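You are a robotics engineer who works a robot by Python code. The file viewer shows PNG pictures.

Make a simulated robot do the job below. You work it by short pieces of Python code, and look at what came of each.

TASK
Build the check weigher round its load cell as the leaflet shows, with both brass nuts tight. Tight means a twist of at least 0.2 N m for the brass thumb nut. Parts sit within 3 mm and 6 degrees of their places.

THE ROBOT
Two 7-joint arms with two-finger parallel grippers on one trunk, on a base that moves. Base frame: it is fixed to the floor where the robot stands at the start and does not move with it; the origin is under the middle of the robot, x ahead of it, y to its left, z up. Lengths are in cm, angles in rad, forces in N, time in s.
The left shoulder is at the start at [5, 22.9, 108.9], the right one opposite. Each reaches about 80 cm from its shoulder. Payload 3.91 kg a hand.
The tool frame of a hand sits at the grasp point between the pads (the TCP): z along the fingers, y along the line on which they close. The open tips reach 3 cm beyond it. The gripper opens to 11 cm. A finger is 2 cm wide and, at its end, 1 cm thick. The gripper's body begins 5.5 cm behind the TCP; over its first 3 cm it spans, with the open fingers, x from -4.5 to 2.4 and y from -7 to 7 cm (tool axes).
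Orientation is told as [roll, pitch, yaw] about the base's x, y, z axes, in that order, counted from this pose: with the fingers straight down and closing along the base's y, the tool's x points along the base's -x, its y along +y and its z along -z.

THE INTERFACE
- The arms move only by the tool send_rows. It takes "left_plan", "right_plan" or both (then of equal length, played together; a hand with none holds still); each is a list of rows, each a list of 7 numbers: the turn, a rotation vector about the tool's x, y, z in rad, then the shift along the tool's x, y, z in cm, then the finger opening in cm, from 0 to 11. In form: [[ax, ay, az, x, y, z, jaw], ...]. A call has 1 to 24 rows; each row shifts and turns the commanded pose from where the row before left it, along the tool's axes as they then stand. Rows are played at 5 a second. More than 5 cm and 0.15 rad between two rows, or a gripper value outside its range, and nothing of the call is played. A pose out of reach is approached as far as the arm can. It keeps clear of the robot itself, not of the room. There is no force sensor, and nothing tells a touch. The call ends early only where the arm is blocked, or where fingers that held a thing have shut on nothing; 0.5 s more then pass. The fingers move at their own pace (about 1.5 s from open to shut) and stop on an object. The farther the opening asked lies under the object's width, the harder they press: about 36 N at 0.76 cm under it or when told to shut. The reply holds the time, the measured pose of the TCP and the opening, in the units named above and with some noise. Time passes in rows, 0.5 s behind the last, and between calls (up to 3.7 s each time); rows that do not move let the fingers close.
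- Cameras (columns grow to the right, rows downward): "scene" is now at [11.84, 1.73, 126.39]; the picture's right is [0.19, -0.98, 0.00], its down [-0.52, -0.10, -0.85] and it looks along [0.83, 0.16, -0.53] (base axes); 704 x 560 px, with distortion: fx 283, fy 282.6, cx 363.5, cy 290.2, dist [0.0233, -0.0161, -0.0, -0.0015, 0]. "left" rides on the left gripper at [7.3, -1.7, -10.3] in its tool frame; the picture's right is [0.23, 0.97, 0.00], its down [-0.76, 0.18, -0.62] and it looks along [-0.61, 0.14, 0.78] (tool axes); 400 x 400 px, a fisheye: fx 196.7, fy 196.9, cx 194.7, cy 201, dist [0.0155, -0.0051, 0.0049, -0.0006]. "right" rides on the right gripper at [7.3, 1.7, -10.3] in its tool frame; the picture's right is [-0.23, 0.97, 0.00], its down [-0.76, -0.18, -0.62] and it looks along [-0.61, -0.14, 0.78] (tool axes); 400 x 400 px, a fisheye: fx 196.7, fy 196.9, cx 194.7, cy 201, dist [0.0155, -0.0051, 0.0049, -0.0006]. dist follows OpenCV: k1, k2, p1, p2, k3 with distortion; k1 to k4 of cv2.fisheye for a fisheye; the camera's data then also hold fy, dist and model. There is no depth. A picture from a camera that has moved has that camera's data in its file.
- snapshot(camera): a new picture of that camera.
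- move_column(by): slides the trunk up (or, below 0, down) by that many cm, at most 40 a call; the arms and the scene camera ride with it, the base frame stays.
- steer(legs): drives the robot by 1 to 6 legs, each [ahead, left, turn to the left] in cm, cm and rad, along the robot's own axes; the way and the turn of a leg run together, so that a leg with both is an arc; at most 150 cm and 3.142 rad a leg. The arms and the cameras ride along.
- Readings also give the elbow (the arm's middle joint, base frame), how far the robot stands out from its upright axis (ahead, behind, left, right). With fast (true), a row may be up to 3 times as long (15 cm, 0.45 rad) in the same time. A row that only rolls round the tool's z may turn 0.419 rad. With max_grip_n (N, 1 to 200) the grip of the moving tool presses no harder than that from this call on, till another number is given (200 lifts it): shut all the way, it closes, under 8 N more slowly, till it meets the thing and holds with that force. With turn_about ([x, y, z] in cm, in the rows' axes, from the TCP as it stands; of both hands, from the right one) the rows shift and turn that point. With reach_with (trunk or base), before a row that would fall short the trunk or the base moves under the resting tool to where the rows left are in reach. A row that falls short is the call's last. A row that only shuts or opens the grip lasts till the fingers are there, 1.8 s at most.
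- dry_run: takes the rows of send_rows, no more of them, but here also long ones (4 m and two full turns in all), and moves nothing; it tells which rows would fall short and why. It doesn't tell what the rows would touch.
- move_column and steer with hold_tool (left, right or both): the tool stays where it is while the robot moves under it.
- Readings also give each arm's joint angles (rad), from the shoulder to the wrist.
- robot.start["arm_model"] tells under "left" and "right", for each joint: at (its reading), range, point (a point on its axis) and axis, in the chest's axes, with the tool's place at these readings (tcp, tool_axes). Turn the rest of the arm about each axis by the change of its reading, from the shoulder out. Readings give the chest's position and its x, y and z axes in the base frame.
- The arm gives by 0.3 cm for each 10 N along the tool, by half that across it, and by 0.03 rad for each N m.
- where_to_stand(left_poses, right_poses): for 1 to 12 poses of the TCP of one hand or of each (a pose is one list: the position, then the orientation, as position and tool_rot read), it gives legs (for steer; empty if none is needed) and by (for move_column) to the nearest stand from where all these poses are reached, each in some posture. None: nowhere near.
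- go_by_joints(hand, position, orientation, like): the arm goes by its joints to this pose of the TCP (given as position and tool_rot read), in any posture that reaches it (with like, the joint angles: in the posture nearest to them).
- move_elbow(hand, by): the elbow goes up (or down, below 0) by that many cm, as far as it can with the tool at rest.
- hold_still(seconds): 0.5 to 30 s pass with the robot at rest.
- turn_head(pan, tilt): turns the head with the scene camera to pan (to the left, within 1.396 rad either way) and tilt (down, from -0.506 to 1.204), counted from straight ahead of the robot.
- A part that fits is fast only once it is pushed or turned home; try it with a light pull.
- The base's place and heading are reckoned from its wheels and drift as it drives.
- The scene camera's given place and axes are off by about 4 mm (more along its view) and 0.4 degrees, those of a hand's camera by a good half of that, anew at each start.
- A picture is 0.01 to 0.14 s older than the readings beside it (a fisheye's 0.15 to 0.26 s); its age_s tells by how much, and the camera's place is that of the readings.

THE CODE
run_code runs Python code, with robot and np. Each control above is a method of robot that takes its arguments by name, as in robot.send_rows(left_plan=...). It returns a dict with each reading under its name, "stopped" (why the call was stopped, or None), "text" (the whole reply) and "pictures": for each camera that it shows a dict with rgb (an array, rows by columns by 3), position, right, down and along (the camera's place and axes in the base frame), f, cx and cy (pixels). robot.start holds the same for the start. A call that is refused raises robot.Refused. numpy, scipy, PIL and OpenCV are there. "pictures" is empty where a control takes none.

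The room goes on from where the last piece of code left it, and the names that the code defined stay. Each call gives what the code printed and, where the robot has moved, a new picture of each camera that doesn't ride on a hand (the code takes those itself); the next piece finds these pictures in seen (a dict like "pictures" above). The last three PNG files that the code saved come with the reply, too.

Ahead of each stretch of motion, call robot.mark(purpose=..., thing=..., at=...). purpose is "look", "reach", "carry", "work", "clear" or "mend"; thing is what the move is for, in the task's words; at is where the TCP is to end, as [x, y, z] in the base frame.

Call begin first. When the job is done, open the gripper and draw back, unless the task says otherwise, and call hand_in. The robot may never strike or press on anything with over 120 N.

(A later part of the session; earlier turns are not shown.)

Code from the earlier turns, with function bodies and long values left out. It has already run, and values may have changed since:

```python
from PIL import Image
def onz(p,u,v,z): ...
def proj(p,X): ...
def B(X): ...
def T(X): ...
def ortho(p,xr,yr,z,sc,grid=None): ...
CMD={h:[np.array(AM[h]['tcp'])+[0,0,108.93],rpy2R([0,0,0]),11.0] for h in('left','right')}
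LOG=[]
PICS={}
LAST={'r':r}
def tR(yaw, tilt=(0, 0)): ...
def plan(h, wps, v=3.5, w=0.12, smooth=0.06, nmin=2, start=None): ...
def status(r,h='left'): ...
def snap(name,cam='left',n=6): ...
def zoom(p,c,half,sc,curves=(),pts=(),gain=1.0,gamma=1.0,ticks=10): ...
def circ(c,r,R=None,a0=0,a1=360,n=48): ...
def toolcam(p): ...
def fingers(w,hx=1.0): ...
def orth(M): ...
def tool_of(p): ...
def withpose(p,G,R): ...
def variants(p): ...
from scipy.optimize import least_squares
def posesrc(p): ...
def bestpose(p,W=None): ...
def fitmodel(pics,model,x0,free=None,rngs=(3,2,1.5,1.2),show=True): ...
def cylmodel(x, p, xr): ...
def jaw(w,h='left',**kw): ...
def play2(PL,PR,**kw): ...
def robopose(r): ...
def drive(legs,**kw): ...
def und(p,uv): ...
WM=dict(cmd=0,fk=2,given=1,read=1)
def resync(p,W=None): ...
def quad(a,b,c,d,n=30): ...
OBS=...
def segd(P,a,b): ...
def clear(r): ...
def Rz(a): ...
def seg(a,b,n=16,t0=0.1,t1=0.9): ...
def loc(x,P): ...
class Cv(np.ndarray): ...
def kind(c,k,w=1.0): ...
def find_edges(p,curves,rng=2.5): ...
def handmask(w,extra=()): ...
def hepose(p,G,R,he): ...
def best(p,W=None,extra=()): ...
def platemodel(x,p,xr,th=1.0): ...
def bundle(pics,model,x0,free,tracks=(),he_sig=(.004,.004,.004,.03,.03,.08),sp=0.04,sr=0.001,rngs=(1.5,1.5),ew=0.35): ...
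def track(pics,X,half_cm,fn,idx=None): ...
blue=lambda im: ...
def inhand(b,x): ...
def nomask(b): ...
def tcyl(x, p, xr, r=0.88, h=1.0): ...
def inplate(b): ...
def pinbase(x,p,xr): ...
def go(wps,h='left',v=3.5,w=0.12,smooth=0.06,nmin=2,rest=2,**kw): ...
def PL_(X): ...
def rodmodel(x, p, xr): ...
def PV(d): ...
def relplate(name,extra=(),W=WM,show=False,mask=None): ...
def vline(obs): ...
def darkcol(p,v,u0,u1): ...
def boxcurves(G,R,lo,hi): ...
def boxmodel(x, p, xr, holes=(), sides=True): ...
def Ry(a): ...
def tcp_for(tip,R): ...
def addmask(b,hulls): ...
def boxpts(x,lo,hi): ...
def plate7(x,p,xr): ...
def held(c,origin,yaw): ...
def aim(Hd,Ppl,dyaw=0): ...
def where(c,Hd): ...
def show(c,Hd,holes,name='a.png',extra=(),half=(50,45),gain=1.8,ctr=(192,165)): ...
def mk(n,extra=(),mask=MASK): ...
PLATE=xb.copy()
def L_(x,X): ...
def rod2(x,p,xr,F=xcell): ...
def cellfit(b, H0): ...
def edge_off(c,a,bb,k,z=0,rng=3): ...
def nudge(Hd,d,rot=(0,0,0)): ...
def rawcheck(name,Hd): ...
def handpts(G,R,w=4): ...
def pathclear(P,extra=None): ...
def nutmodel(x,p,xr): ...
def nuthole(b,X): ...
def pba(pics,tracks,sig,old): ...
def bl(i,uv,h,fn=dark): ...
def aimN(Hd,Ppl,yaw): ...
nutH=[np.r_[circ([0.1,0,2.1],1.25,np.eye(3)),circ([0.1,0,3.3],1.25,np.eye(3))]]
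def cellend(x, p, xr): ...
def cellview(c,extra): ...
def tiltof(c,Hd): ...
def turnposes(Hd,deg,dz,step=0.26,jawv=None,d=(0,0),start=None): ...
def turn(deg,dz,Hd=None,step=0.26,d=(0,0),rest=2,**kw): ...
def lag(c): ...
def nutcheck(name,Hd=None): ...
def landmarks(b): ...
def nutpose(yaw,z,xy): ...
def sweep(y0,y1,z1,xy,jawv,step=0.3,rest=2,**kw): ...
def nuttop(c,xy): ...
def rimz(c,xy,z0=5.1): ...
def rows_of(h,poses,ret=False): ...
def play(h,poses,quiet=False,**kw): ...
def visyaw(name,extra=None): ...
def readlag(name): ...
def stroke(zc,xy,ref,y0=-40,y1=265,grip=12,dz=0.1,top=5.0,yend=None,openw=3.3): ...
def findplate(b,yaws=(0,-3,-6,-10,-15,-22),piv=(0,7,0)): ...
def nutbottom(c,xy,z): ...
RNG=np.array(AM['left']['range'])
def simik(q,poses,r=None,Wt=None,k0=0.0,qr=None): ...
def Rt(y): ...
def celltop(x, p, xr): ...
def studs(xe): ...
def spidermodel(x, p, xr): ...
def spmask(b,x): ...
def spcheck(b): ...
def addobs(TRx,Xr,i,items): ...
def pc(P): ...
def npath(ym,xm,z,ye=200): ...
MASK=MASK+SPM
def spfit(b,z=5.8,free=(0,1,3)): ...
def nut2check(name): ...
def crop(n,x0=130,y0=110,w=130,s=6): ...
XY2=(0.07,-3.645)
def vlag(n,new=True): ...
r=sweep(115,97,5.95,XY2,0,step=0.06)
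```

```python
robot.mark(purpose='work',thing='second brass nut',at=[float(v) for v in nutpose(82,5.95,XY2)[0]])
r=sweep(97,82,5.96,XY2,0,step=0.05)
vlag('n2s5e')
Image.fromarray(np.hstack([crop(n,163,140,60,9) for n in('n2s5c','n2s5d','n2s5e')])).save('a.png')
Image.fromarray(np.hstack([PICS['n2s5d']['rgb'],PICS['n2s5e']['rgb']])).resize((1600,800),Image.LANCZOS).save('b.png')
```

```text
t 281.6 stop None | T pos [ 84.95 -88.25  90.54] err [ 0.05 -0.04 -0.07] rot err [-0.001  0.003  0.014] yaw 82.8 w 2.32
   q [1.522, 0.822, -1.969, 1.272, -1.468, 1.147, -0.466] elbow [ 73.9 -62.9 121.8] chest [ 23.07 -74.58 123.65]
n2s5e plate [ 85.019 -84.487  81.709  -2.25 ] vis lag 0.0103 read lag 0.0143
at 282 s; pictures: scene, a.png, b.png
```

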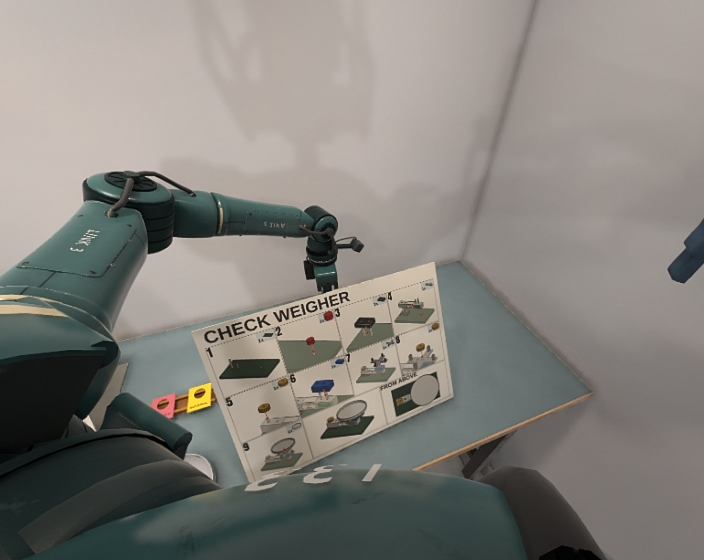

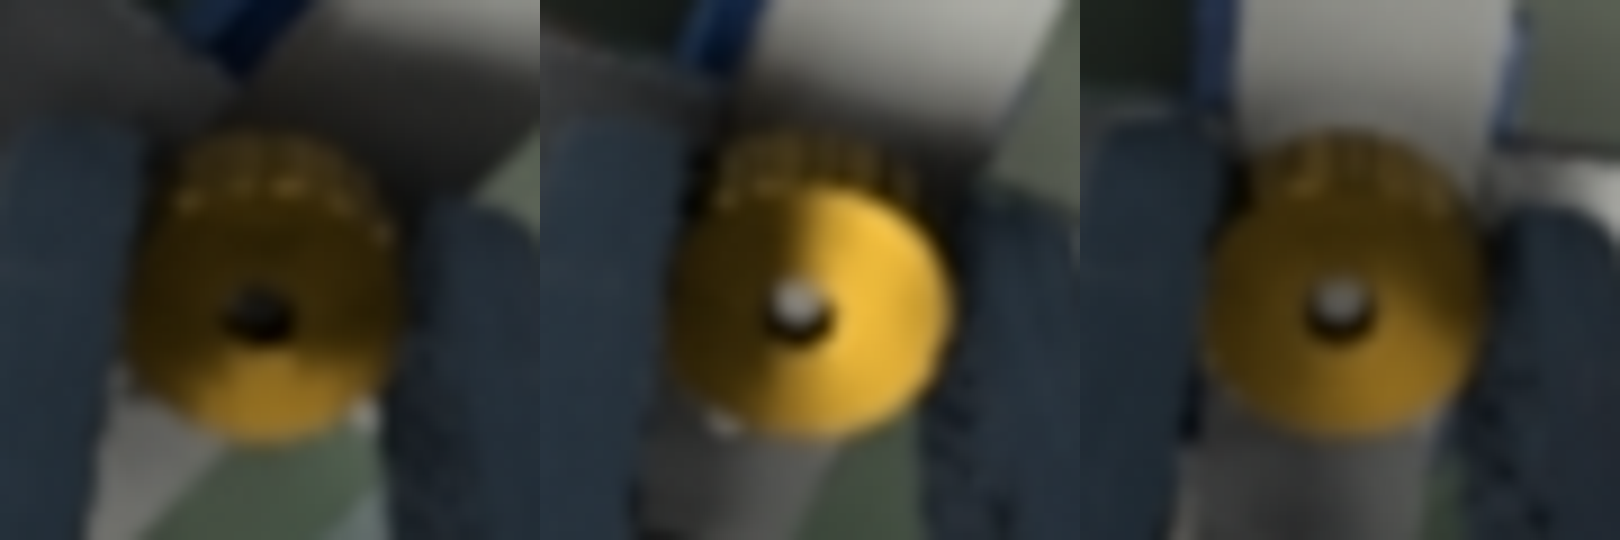

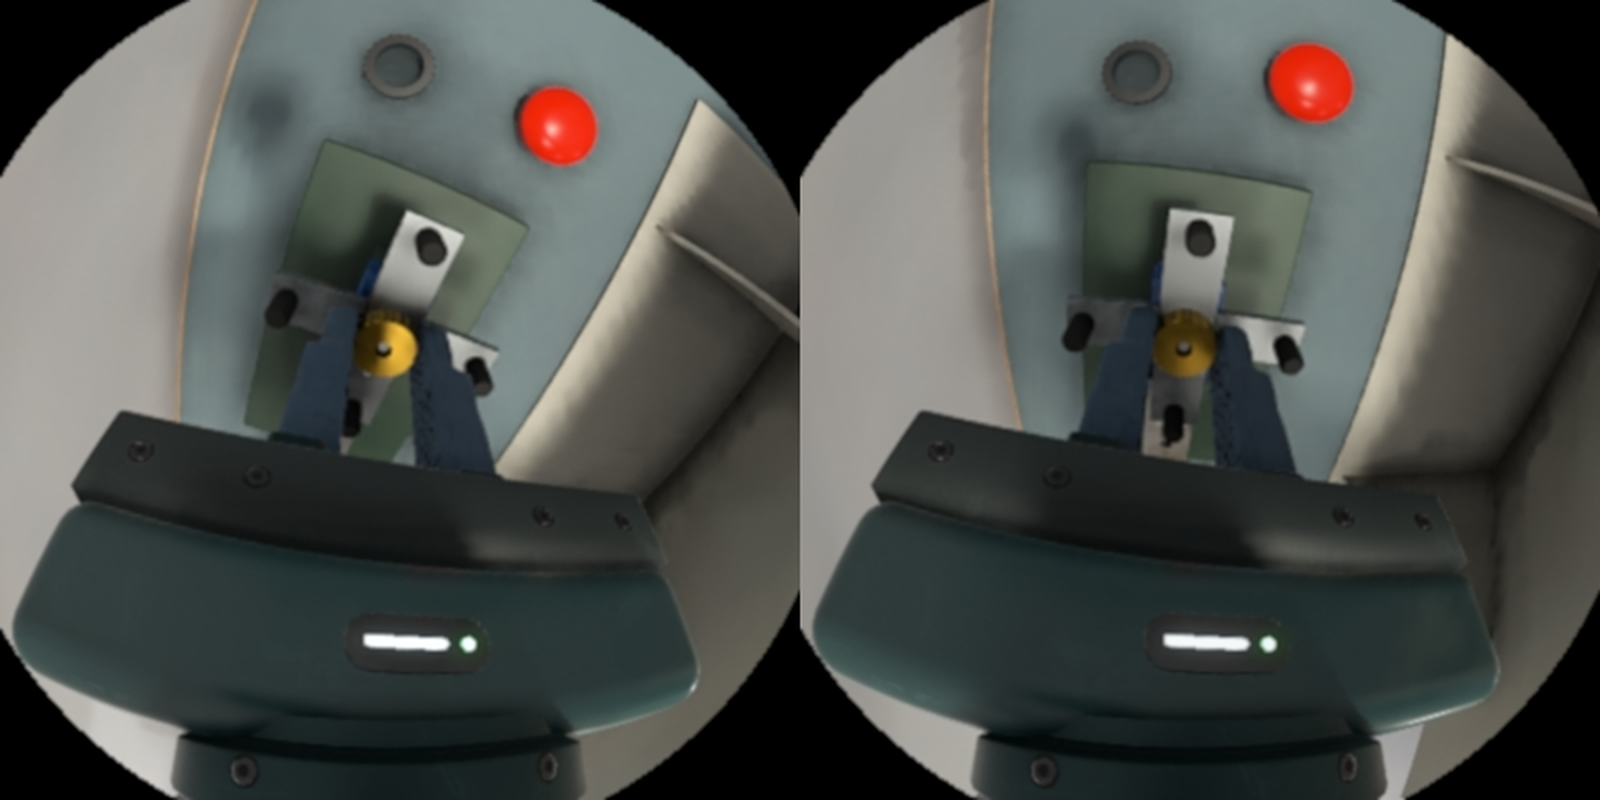

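```python
robot.mark(purpose='clear',thing='second brass nut',at=[float(v) for v in CMD['left'][0]])
jaw(3.5)
vlag('n2s5f')
nut2check('n2s5f')
# earlier pictures which show the pan
Pp=B([54,-54,81])
for k,p in PICS.items():
    try:
        uv=np.ravel(proj(p,Pp));d=(Pp-p['position'])@p['along']
        h,w=p['rgb'].shape[:2]
        if d>0 and 0<uv[0]<w and 0<uv[1]<(h if w>400 else 240): print(k,uv.round(),T(p['position']).round(1))
    except Exception as e: print(k,e)
```

```text
t 282.2 stop None | T pos [ 85.05 -88.12  90.6 ] err [ 0.15  0.08 -0.01] rot err [0.    0.002 0.004] yaw 82.3 w 3.5
   q [1.52, 0.824, -1.967, 1.271, -1.468, 1.148, -0.478] elbow [ 73.9 -62.9 121.8] chest [ 23.11 -74.57 123.65]
n2s5f plate [ 84.795 -84.58   81.715  -1.669] vis lag 0.0002 read lag 0.0055
n2s5f spider [ 0.021 -3.735  5.821] (z fixed [ 0.015 -3.715] ) yaw -1.37 nut [ 0.206 -3.558  5.914] cmd [ 0.072 -3.653  5.964] rel z 0.092 tilt [0.12 0.11] lag 0.0055
L0 [118. 239.] [ 31.  -14.5 114.6]
S1 [671. 268.] [  9.3  -0.9 123.1]
R1 [299. 181.] [ 16.7 -47.2 121.5]
S2 [670. 268.] [  9.2  -0.9 123.2]
L6 [ 35. 158.] [ 48.7  -3.3 124.4]
S3 [130. 473.] [ 33.1 -79.5 124.7]
S4 [179. 499.] [ 33.1 -79.5 139.6]
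S5 [178. 499.] [ 33.  -79.4 139.4]
L38 [358. 214.] [ 65.6 -21.3 100.5]
L39 [373. 236.] [ 65.7 -21.   95.5]
S6 [178. 499.] [ 33.1 -79.5 139.3]
L87 [373. 233.] [ 67.7 -14.6  98.8]
at 282 s; pictures: scene
```

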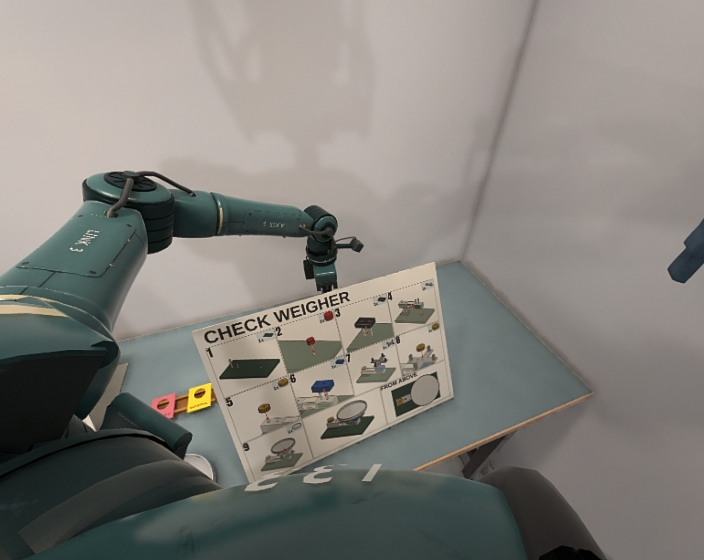

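```python
S7=snap('S7','scene',n=12)
Image.fromarray(zoom(S7,(350,420),(105,62),8,gain=1.4)).save('a.png')
ims=[]
for k in ['S2','R1','L6','S3','S4','S7']:
    p=PICS[k];uv=np.ravel(proj(p,Pp));ims.append(zoom(p,uv,52,5))
Image.fromarray(np.vstack([np.hstack(ims[:3]),np.hstack(ims[3:])])).save('b.png')
Image.fromarray(np.hstack([ortho(PICS[k],(42,78),(-72,-38),80.1,16,grid=5) for k in('S2','S4','S6')])).save('c.png')
print({k:(T(v).min(0),T(v).max(0)) for k,v in OBS.items()}); print(RNG)
```

```text
{'leaf': (array([  51.5, -107.5,   80. ]), array([ 68.8, -64.5, 106.8])), 'call': (array([ 69.5, -40. ,  80. ]), array([ 84.5,   2.5, 106.8]))}
[[-1.152  2.967]
 [-0.401  2.566]
 [-2.566  2.566]
 [ 0.035  2.513]
 [-2.862  2.862]
 [-2.007  2.007]
 [-3.002  3.002]]
at 282 s; pictures: a.png, b.png, c.png
```

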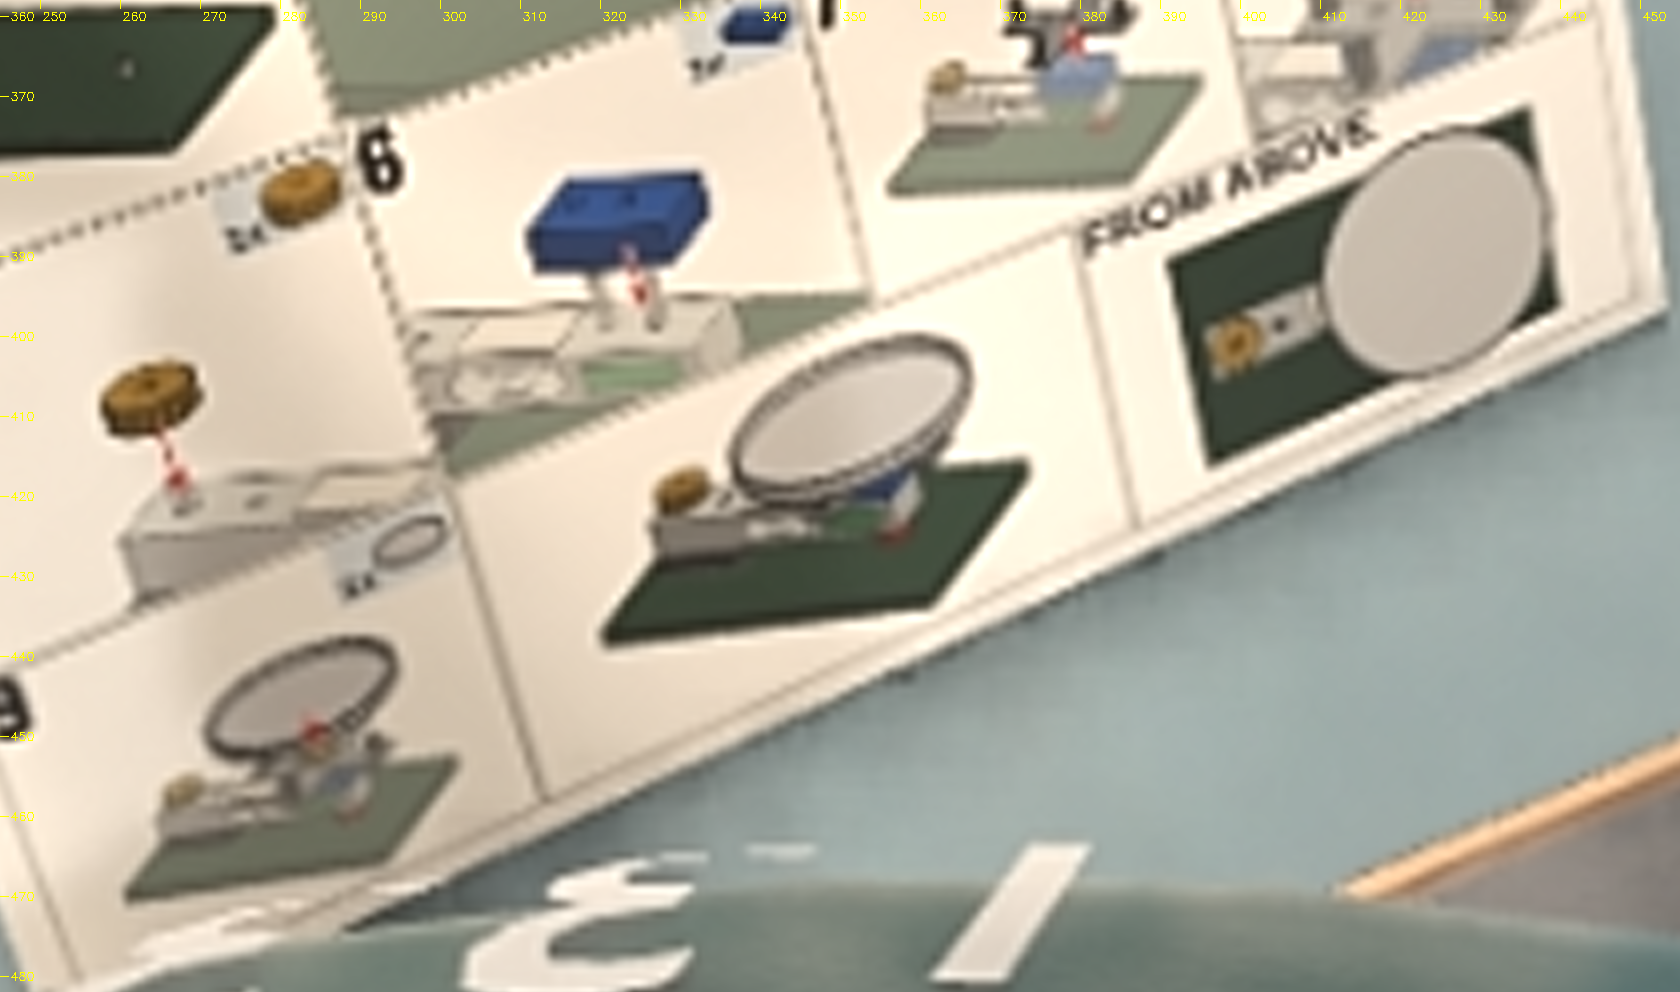

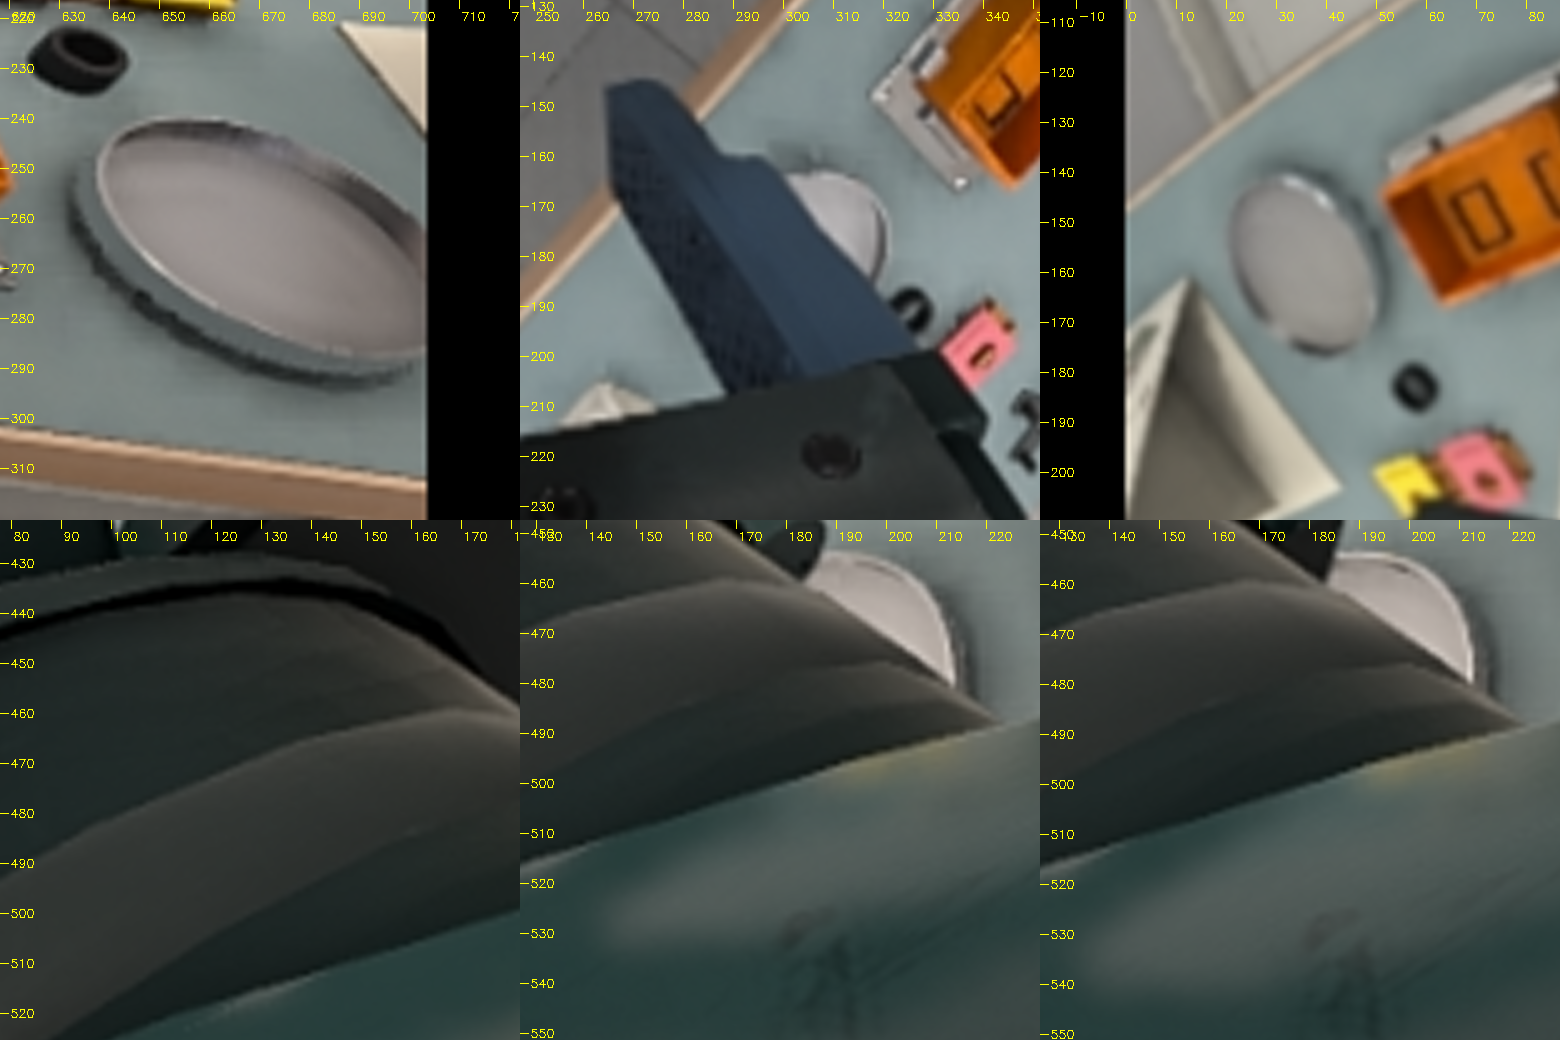

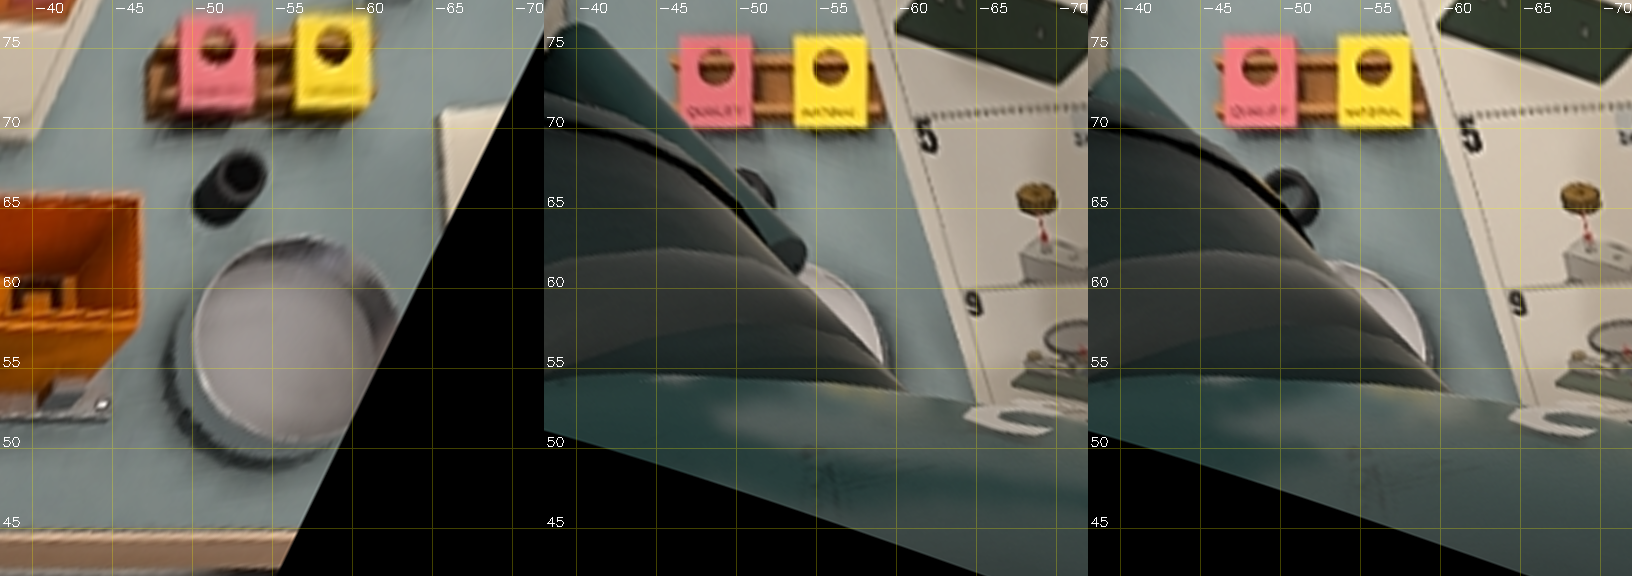

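```python
np.set_printoptions(linewidth=200)
PC=np.array([55.0,-53.3])
def rimT(c,yaw,z,r=5.9,sg=1):
    a=np.radians(yaw+90);return np.array([c[0]-sg*r*np.cos(a),c[1]-sg*r*np.sin(a),z])
q0=LAST['r']['left_joint angles'];g0=T(CMD['left'][0])
for yw,sg in[(135,1),(120,1),(150,1),(-60,-1)]:
    gp=rimT(PC,yw,84,sg=sg)
    wps=[(B([g0[0],g0[1],95.5]),None,3.5),(B([84,-80,97.5]),tR(82),3.5),(B([82,-60,96]),tR(82+(yw-82)*.5),3.0),(B([72,-50,95]),tR(82+(yw-82)*.85),3.0),(B([gp[0]+2,gp[1],93]),tR(yw),3.0),(B(gp),tR(yw),3.0)]
    P=plan('left',wps,3.5,0.12);print(yw,gp);pathclear(P);o=simik(q0,P);print(o[[5,10,15,19,-1]].round(2))
    rows=rows_of('left',P[1::2]+[P[-1]]);print(robot.dry_run(left_plan=rows)['text'][:700])
```

```text
135 [ 59.172 -49.128  84.   ]
rows 26 clear {'leaf': np.float64(8.1), 'call': np.float64(7.5)} max x 91.0 max step [0.   0.   0.07 3.19 1.88 2.07]
[[  1.68   1.08  -1.98   1.55  -1.51   1.26  -0.46   0.    73.22 -55.18 124.67]
 [  1.75   1.57  -2.01   1.82  -1.64   1.32  -0.33   0.    66.43 -41.75 123.13]
 [  1.7    2.08  -1.97   2.08  -1.77   1.35  -0.19   0.    53.52 -32.99 121.11]
 [  1.61   2.45  -2.08   2.35  -1.94   1.26  -0.05   0.    42.26 -31.1  121.73]
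 [  1.71   2.49  -2.49   2.27  -2.27   1.06   0.03   0.    40.5  -31.53 118.67]]
every row is in reach
120 [ 60.11 -50.35  84.  ]
rows 26 clear {'leaf': np.float64(6.5), 'call': np.float64(7.9)} max x 91.0 max step [0.   0.   0.05 3.13 2.36 2.08]
[[  1.68   1.07  -1.98   1.55  -1.51   1.26  -0.46   0.    73.26 -55.33 124.66]
 [  1.75   1.56  -2.01   1.82  -1.63   1.31  -0.42   0.    66.66 -42.02 123.19]
 [  1.7    2.06  -1.97   2.07  -1.76   1.35  -0.39   0.    54.14 -33.22 121.17]
 [  1.62   2.4   -2.08   2.34  -1.94   1.26  -0.26   0.    43.8  -31.1  121.67]
 [  1.72   2.42  -2.5    2.27  -2.26   1.06  -0.15   0.    42.91 -31.41 118.79]]
every row is in reach
150 [ 57.95 -48.19  84.  ]
rows 27 clear {'leaf': np.float64(8.3), 'call': np.float64(7.6)} max x 91.0 max step [0.   0.   0.09 3.14 1.24 2.01]
[[  1.68   1.06  -1.98   1.54  -1.51   1.26  -0.46   0.    73.32 -55.61 124.64]
 [  1.74   1.55  -2.01   1.81  -1.63   1.31  -0.25   0.    66.9  -42.31 123.26]
 [  1.71   2.05  -1.97   2.06  -1.76   1.36  -0.02   0.    54.58 -33.4  121.13]
 [  1.62   2.44  -2.04   2.33  -1.91   1.29   0.14   0.    42.55 -31.1  121.66]
 [  1.7    2.56  -2.48   2.28  -2.28   1.06   0.23   0.    38.35 -31.76 118.8 ]]
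every row is in reach
-60 [ 60.11 -50.35  84.  ]
rows 36 clear {'leaf': np.float64(4.9), 'call': np.float64(8.1)} max x 90.9 max step [0.   0.   0.11 2.18 1.72 1.65]
[[  1.65   1.    -1.97   1.48  -1.5    1.24  -0.46   0.    73.67 -57.48 124.27]
 [  1.73   1.33  -2.     1.72  -1.58   1.29  -0.92   0.    70.53 -47.8  124.24]
 [  1.74   1.61  -2.     1.83  -1.64   1.32  -1.63   0.    65.7  -40.95 122.95]
 [  1.73   1.83  -1.98   1.92  -1.7    1.34  -2.19   0.    60.57 -36.56 121.9 ]
 [  0.57   1.9   -1.89   2.27  -2.54   0.49  -2.47   0.    60.85 -37.56 130.21]]
every row is in reach
at 282 s; pictures: scene
```

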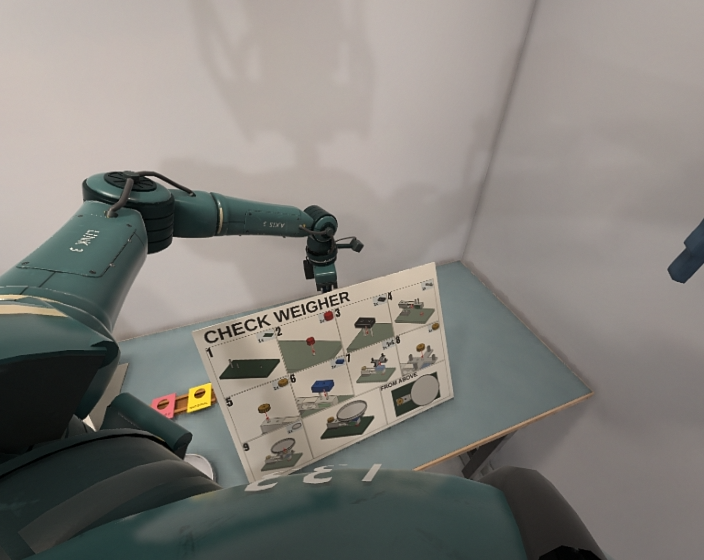

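```python
YP=128
gp=rimT(PC,YP,84)
robot.mark(purpose='reach',thing='pan',at=[float(v) for v in B(gp)])
wps=[(B([g0[0],g0[1],96.5]),None,3.5),(B([84,-80,98]),tR(85),3.5),(B([82,-60,96.5]),tR(105),3.0),(B([72,-50.5,95]),tR(120),3.0),(B([62.5,-49.7,92]),tR(YP),3.0)]
P=plan('left',wps,3.8,0.12,smooth=0.045);pathclear(P);print(np.array([T(p[0]) for p in P[:8]]).round(1))
r=play('left',P+[P[-1]]*2);clear(r)
p=snap('P1');Image.fromarray(p['rgb']).resize((1000,1000),Image.LANCZOS).save('a.png')
```

```text
rows 21 clear {'leaf': np.float64(7.9), 'call': np.float64(7.5)} max x 91.0 max step [0.   0.   0.06 3.4  2.14 1.85]
[[ 84.9 -88.2  91.2]
 [ 84.9 -88.1  92.6]
 [ 84.9 -87.8  94.4]
 [ 84.7 -86.6  96.2]
 [ 84.4 -83.7  97.2]
 [ 84.1 -80.4  97.7]
 [ 83.7 -77.1  97.7]
 [ 83.4 -73.7  97.5]]
t 286.9 stop None | T pos [ 62.44 -49.75  91.89] err [-0.07 -0.05 -0.11] rot err [ 0.003 -0.003 -0.001] yaw 127.9 w 2.93
   q [1.436, 2.393, -2.089, 2.386, -1.979, 1.093, -0.044] elbow [ 43.9 -31.2 125.8] chest [ 23.1  -74.56 123.66]
   axis distance {'leaf': (np.float64(28.8), np.float64(15.8)), 'call': (np.float64(44.2), np.float64(23.2))}
at 287 s; pictures: scene, a.png
```

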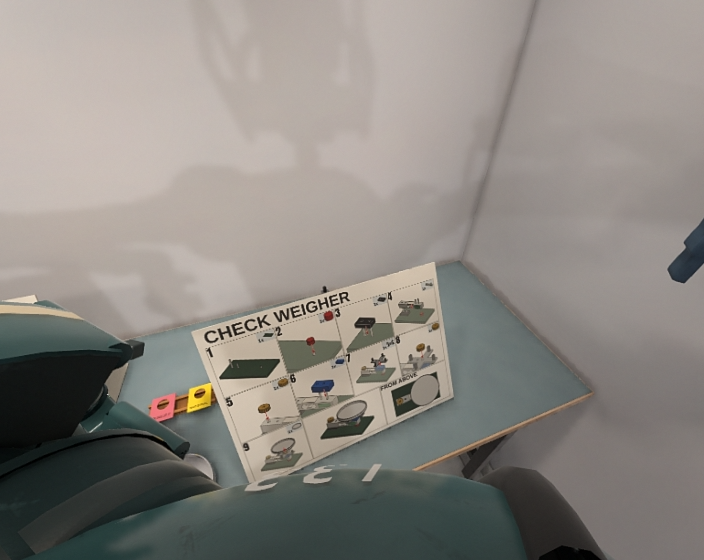

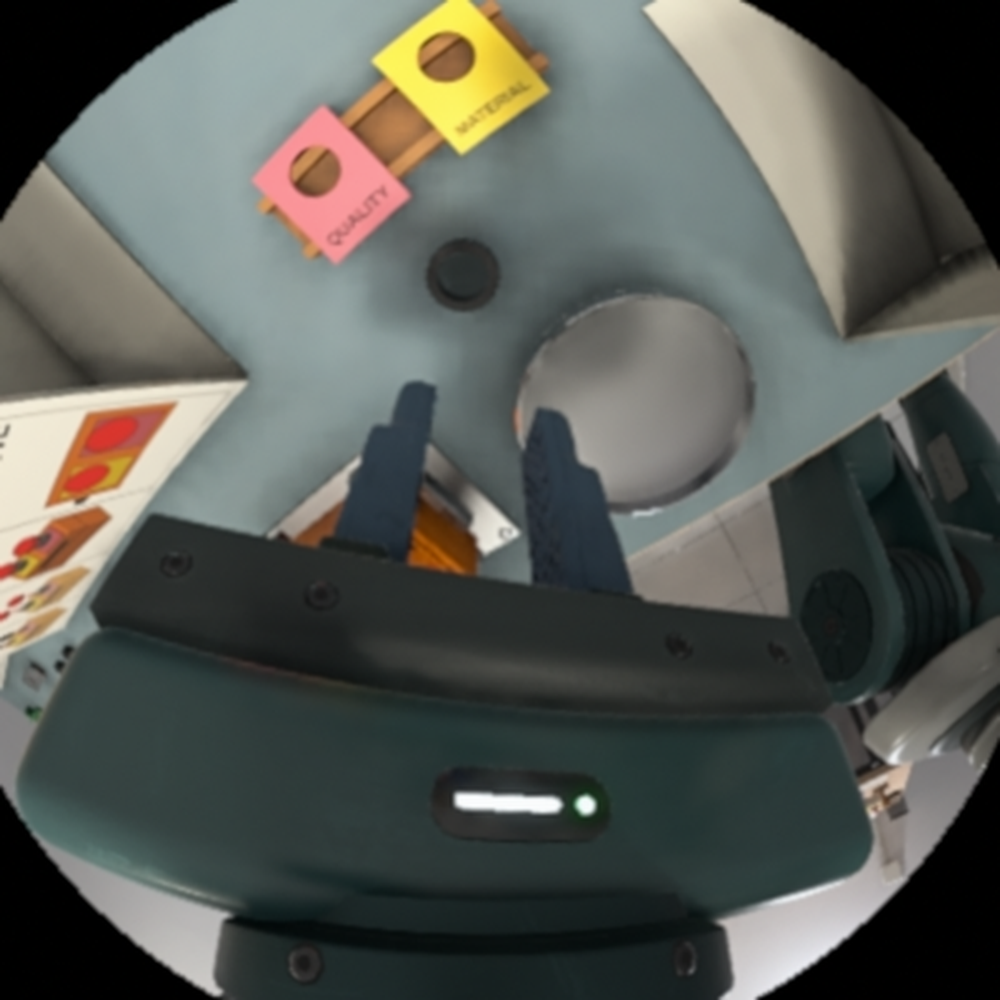

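```python
b1=best(PICS['P1'],WM)
S8=snap('S8','scene',n=12)
im1=zoom(b1,(255,161),(56,52),10,gain=1.3,curves=[circ(B([55.2,-53.3,81.8]),6.0,n=90)])
im0=zoom(b1,(255,161),(56,52),10,gain=1.3)
Image.fromarray(im0).save('a.png');Image.fromarray(im1).save('b.png')
Image.fromarray(np.hstack([zoom(PICS['S2'],(667,267),(40,36),12,gain=1.3),zoom(S8,(200,470),(24,24),18,gain=1.3)])).save('c.png')
```

```text
at 287 s; pictures: a.png, b.png, c.png
```

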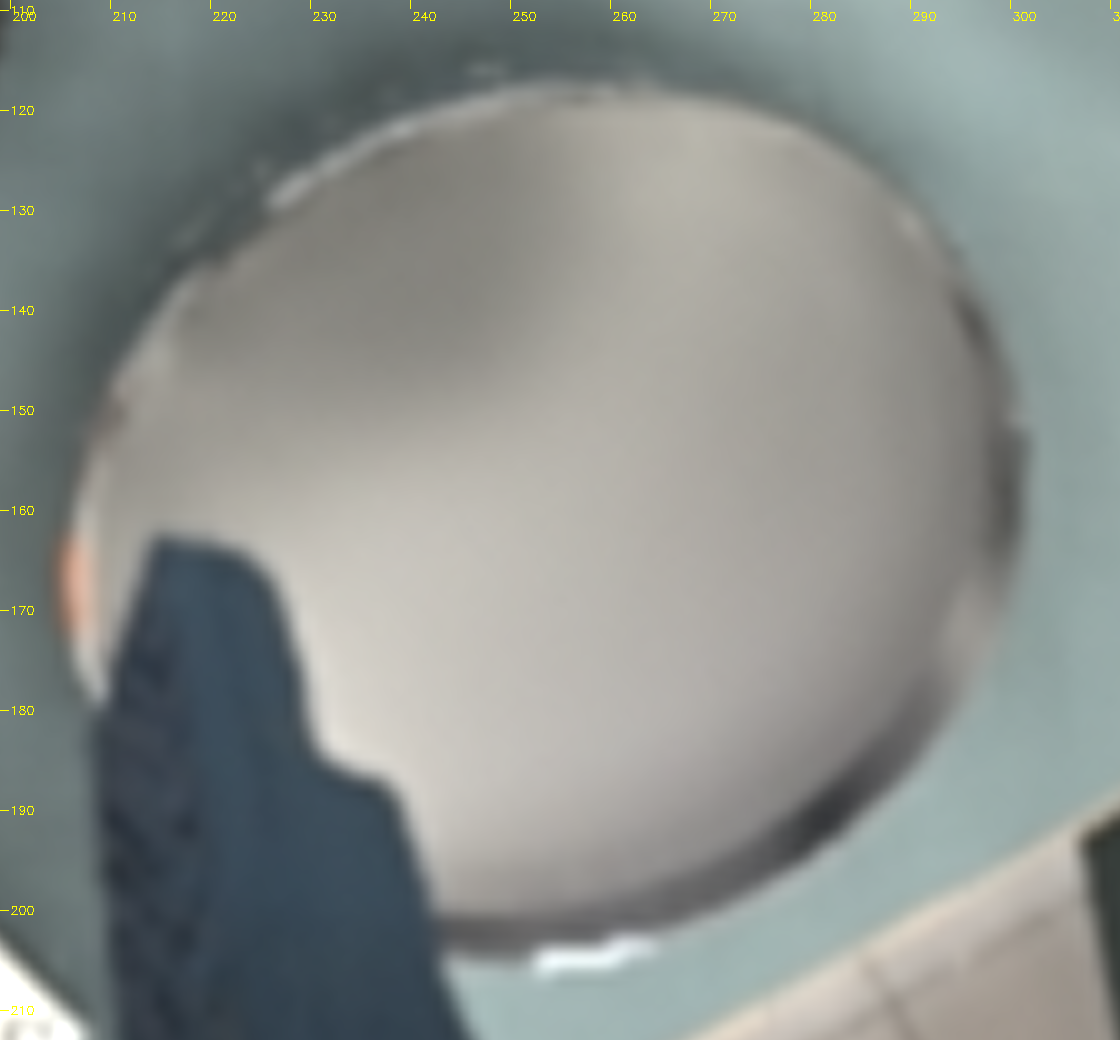

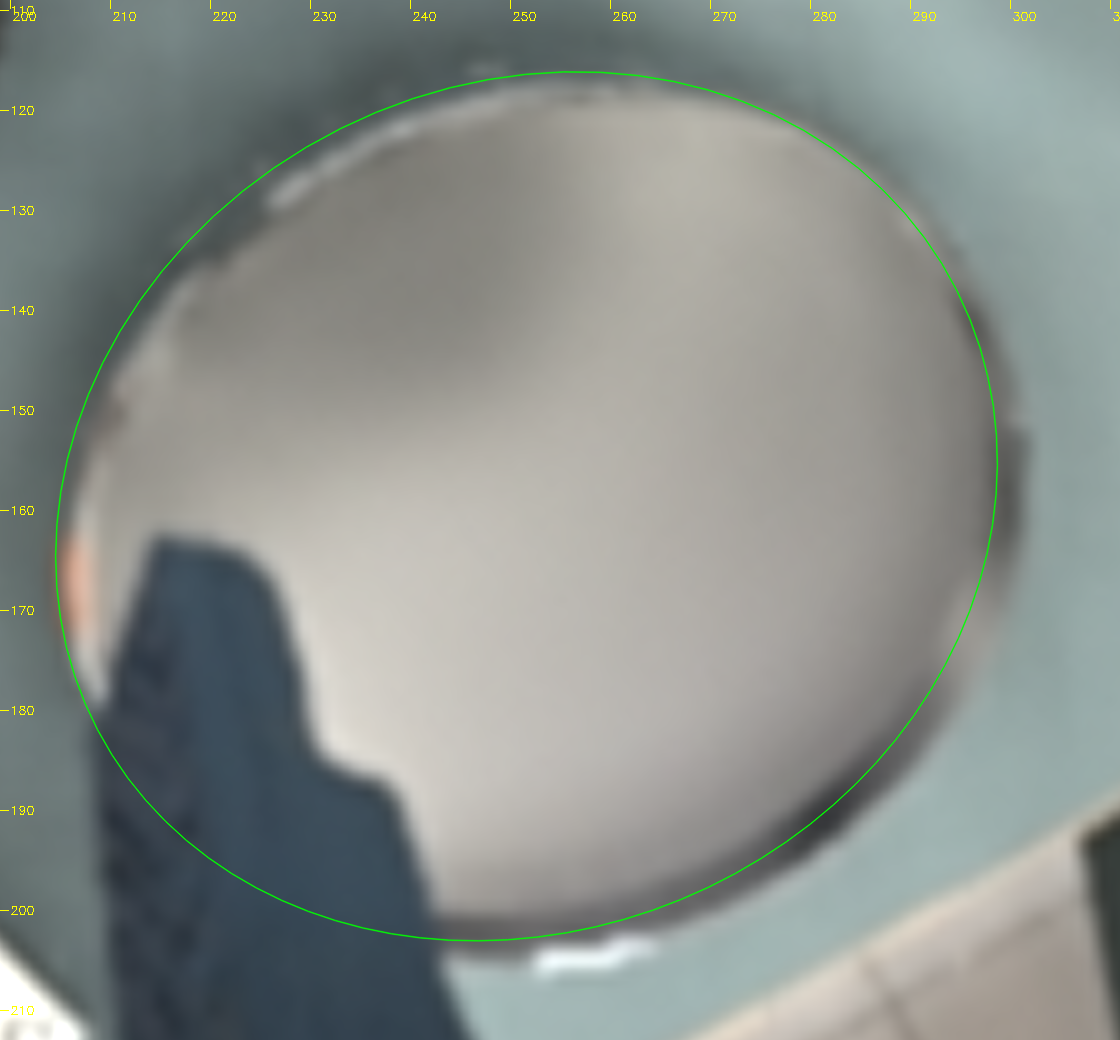

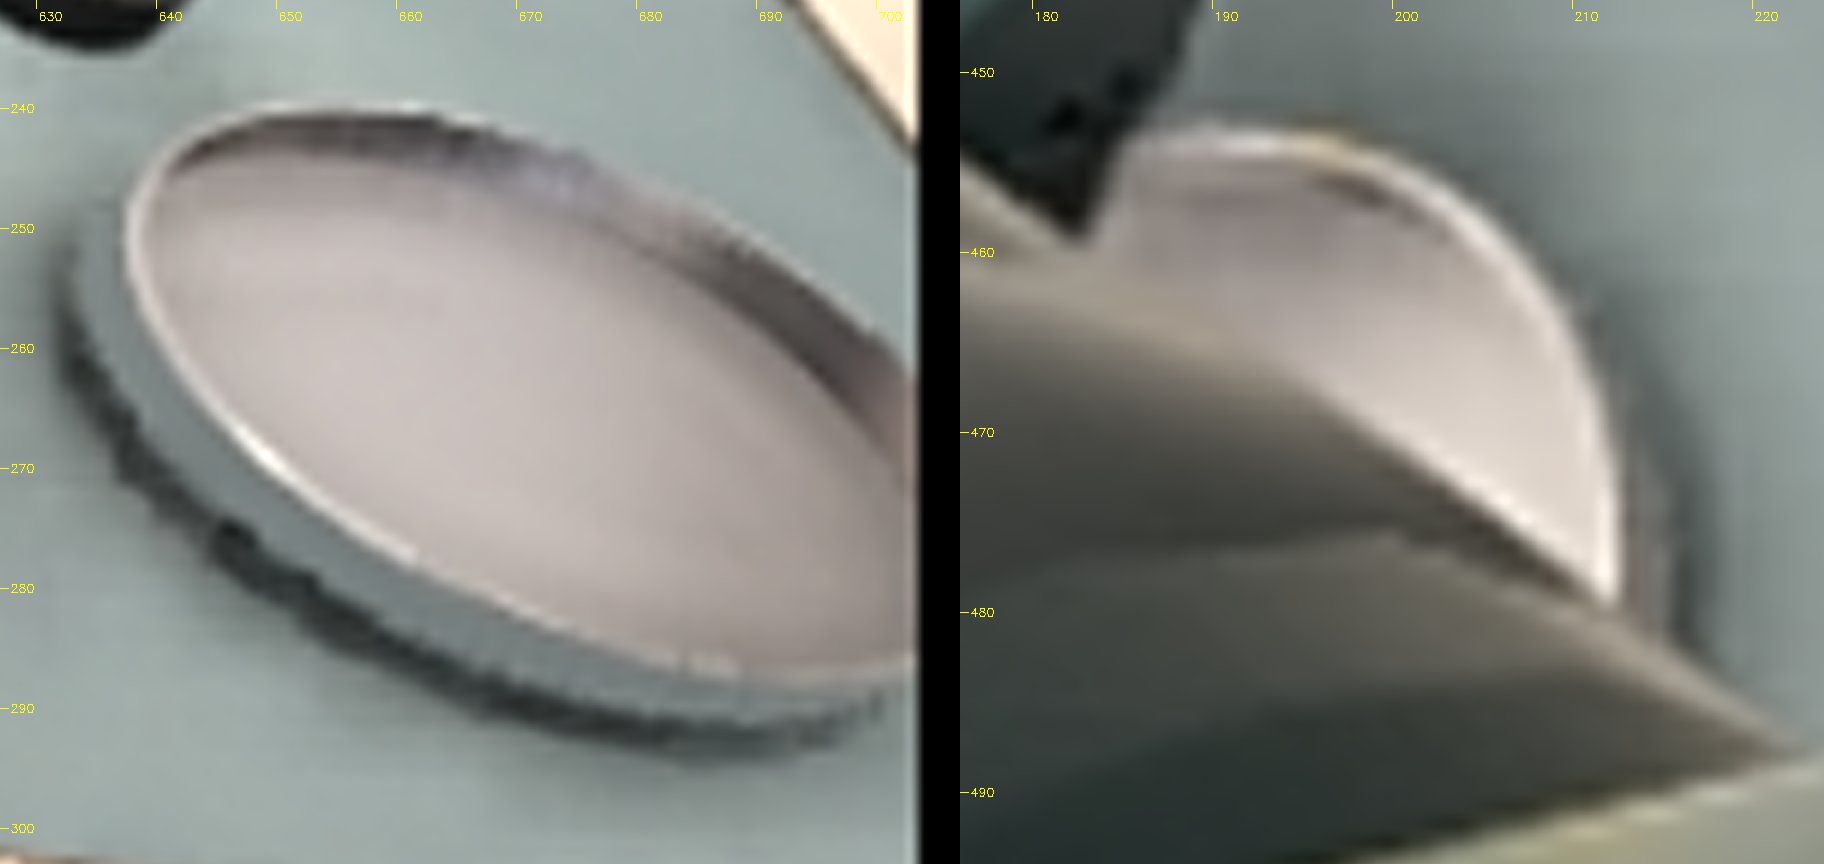

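```python
def circfit(p,uv,z,r=None):
    X=np.array([T(onz(p,u,v,z)) for u,v in uv])[:,:2]
    f=lambda x:np.linalg.norm(X-x[:2],axis=1)-(x[2] if r is None else r)
    o=least_squares(f,[*X.mean(0),6],loss='soft_l1',f_scale=.05);return o.x,np.std(o.fun)
class Cu(np.ndarray): pass
def kc(c,k,w=1): c=np.array(c).view(Cu);c.k=k;c.w=w;return c
def panmodel(x,p,xr): return [kc(circ(B(x[:3]),x[3],n=120),'grad')]
for z in(81.3,81.8,82.3):
    x=fitmodel([b1],panmodel,[54.8+(z-81.8)*.55,-53.3-(z-81.8)*.05,z,6.05-(z-81.8)*.3],free=(0,1,3),rngs=(1.5,1.2,1))
S2=PICS['S2']
z2=lambda x,y:(627+x/12,231+y/12)
top=[z2(*a) for a in[(125,235),(140,180),(190,132),(270,103),(370,98),(480,118),(600,160),(720,222),(830,297),(900,352),(150,335),(200,410),(270,480),(400,565),(550,632),(700,675),(820,685),(900,675)]]
flo=[z2(*a) for a in[(270,148),(370,153),(480,180),(600,225),(720,300),(820,385),(890,455)]]
low=[z2(*a) for a in[(78,300),(105,390),(180,480),(300,575),(450,650),(600,700),(750,720),(830,712)]]
sh=[z2(*a) for a in[(55,330),(85,430),(160,515),(290,618),(450,695),(600,745),(740,757)]]
for z in(81.3,81.8,82.3): print('S2 top',z,circfit(S2,top,z))
for z in(80.3,80.6,80.9,81.2): print('S2 floor',z,circfit(S2,flo,z,5.85),'low',circfit(S2,low,z,6.05))
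for z in(80,80.3): print('shadow',z,circfit(S2,sh,z,6.05))
z8=lambda x,y:(176+(x-960)/18,446+y/18)
t8=[z8(*a) for a in[(1140,135),(1230,125),(1330,135),(1430,172),(1510,235),(1570,320),(1605,410),(1620,500),(1620,580)]]
for z in(81.3,81.8,82.3):
    X=np.array([T(onz(S8,u,v,z)) for u,v in t8])[:,:2];print('S8',z,least_squares(lambda x:np.linalg.norm(X-x,axis=1)-6.05,[55,-53]).x)
```

```text
fit [ 54.53  -53.36   81.3     6.276] rms 0.28
fit [ 54.849 -53.387  81.8     6.127] rms 0.29
fit [ 55.17  -53.416  82.3     5.979] rms 0.29
S2 top 81.3 (array([ 55.497, -54.924,   6.342]), np.float64(0.07777152453549149))
S2 top 81.8 (array([ 54.944, -54.278,   6.267]), np.float64(0.07683716616761918))
S2 top 82.3 (array([ 54.391, -53.632,   6.191]), np.float64(0.07590290776849042))
S2 floor 80.3 (array([ 55.845, -55.124,   6.   ]), np.float64(0.10189670446574105)) low (array([ 55.284, -54.593,   6.   ]), np.float64(0.09244863480783327))
S2 floor 80.6 (array([ 55.478, -54.719,   6.   ]), np.float64(0.095424294475444)) low (array([ 54.991, -54.257,   6.   ]), np.float64(0.08375422124553386))
S2 floor 80.9 (array([ 55.11 , -54.315,   6.   ]), np.float64(0.08916274895095411)) low (array([ 54.704, -53.918,   6.   ]), np.float64(0.0763674615531961))
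S2 floor 81.2 (array([ 54.742, -53.913,   6.   ]), np.float64(0.08322799346590637)) low (array([ 54.422, -53.576,   6.   ]), np.float64(0.07041226943356237))
shadow 80 (array([ 54.755, -54.258,   6.   ]), np.float64(0.07223069717268608))
shadow 80.3 (array([ 54.468, -53.927,   6.   ]), np.float64(0.06683952534103574))
S8 81.3 [ 55.165 -53.469]
S8 81.8 [ 54.938 -53.648]
S8 82.3 [ 54.712 -53.827]
at 287 s; pictures: none, as the robot has not moved
```

```python
PC=np.array([54.9,-53.4]);gp=rimT(PC,YP,84.25,r=6.0)
robot.mark(purpose='reach',thing='pan',at=[float(v) for v in B(gp)])
r=go([(B([gp[0],gp[1],86.2]),tR(YP),2.0)],v=2.5)
b2=best(snap('P2'),WM);print('G-cmd',T(b2['G']-CMD['left'][0]),T(b1['G']-b1['cmd'][0]))
x=fitmodel([b1,b2],panmodel,[54.9,-53.4,81.9,6.1],rngs=(2,1.5,1.2,1))
for z in(81.6,81.9,82.2):
    for b in(b1,b2): fitmodel([b],panmodel,[x[0]+(z-x[2])*.6,x[1]-(z-x[2])*.06,z,x[3]-(z-x[2])*.33],free=(0,1,3),rngs=(1.5,1.2,1))
Image.fromarray(b2['rgb']).resize((1000,1000),Image.LANCZOS).save('a.png')
uv=np.ravel(proj(b2,B(x[:3])))
Image.fromarray(zoom(b2,uv-[5,5],(80,75),7,gain=1.3)).save('b.png')
Image.fromarray(zoom(b2,uv-[5,5],(80,75),7,gain=1.3,curves=[circ(B(x[:3]),x[3],n=90),(circ(B(x[:3]-[0,0,0.9]),x[3]-.2,n=90),1)])).save('c.png')
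```

```text
t 288.2 stop None | T pos [ 59.67 -49.8   86.09] err [ 0.04 -0.09 -0.11] rot err [ 0.004 -0.002 -0.001] yaw 127.9 w 2.15
   q [1.382, 2.265, -2.346, 2.332, -2.229, 0.86, 0.157] elbow [ 47.2 -31.6 125.6] chest [ 23.1  -74.58 123.63]
G-cmd [ 0.003  0.052 -0.03 ] [-0.089  0.013 -0.054]
fit [ 54.958 -53.427  81.946   6.086] rms 0.31
fit [ 54.721 -53.379  81.6     6.188] rms 0.30
fit [ 54.72  -53.409  81.6     6.228] rms 0.31
fit [ 54.913 -53.397  81.9     6.099] rms 0.30
fit [ 54.931 -53.432  81.9     6.104] rms 0.31
fit [ 55.106 -53.414  82.2     6.01 ] rms 0.30
fit [ 55.142 -53.454  82.2     5.98 ] rms 0.31
at 288 s; pictures: scene, a.png, b.png, c.png
```

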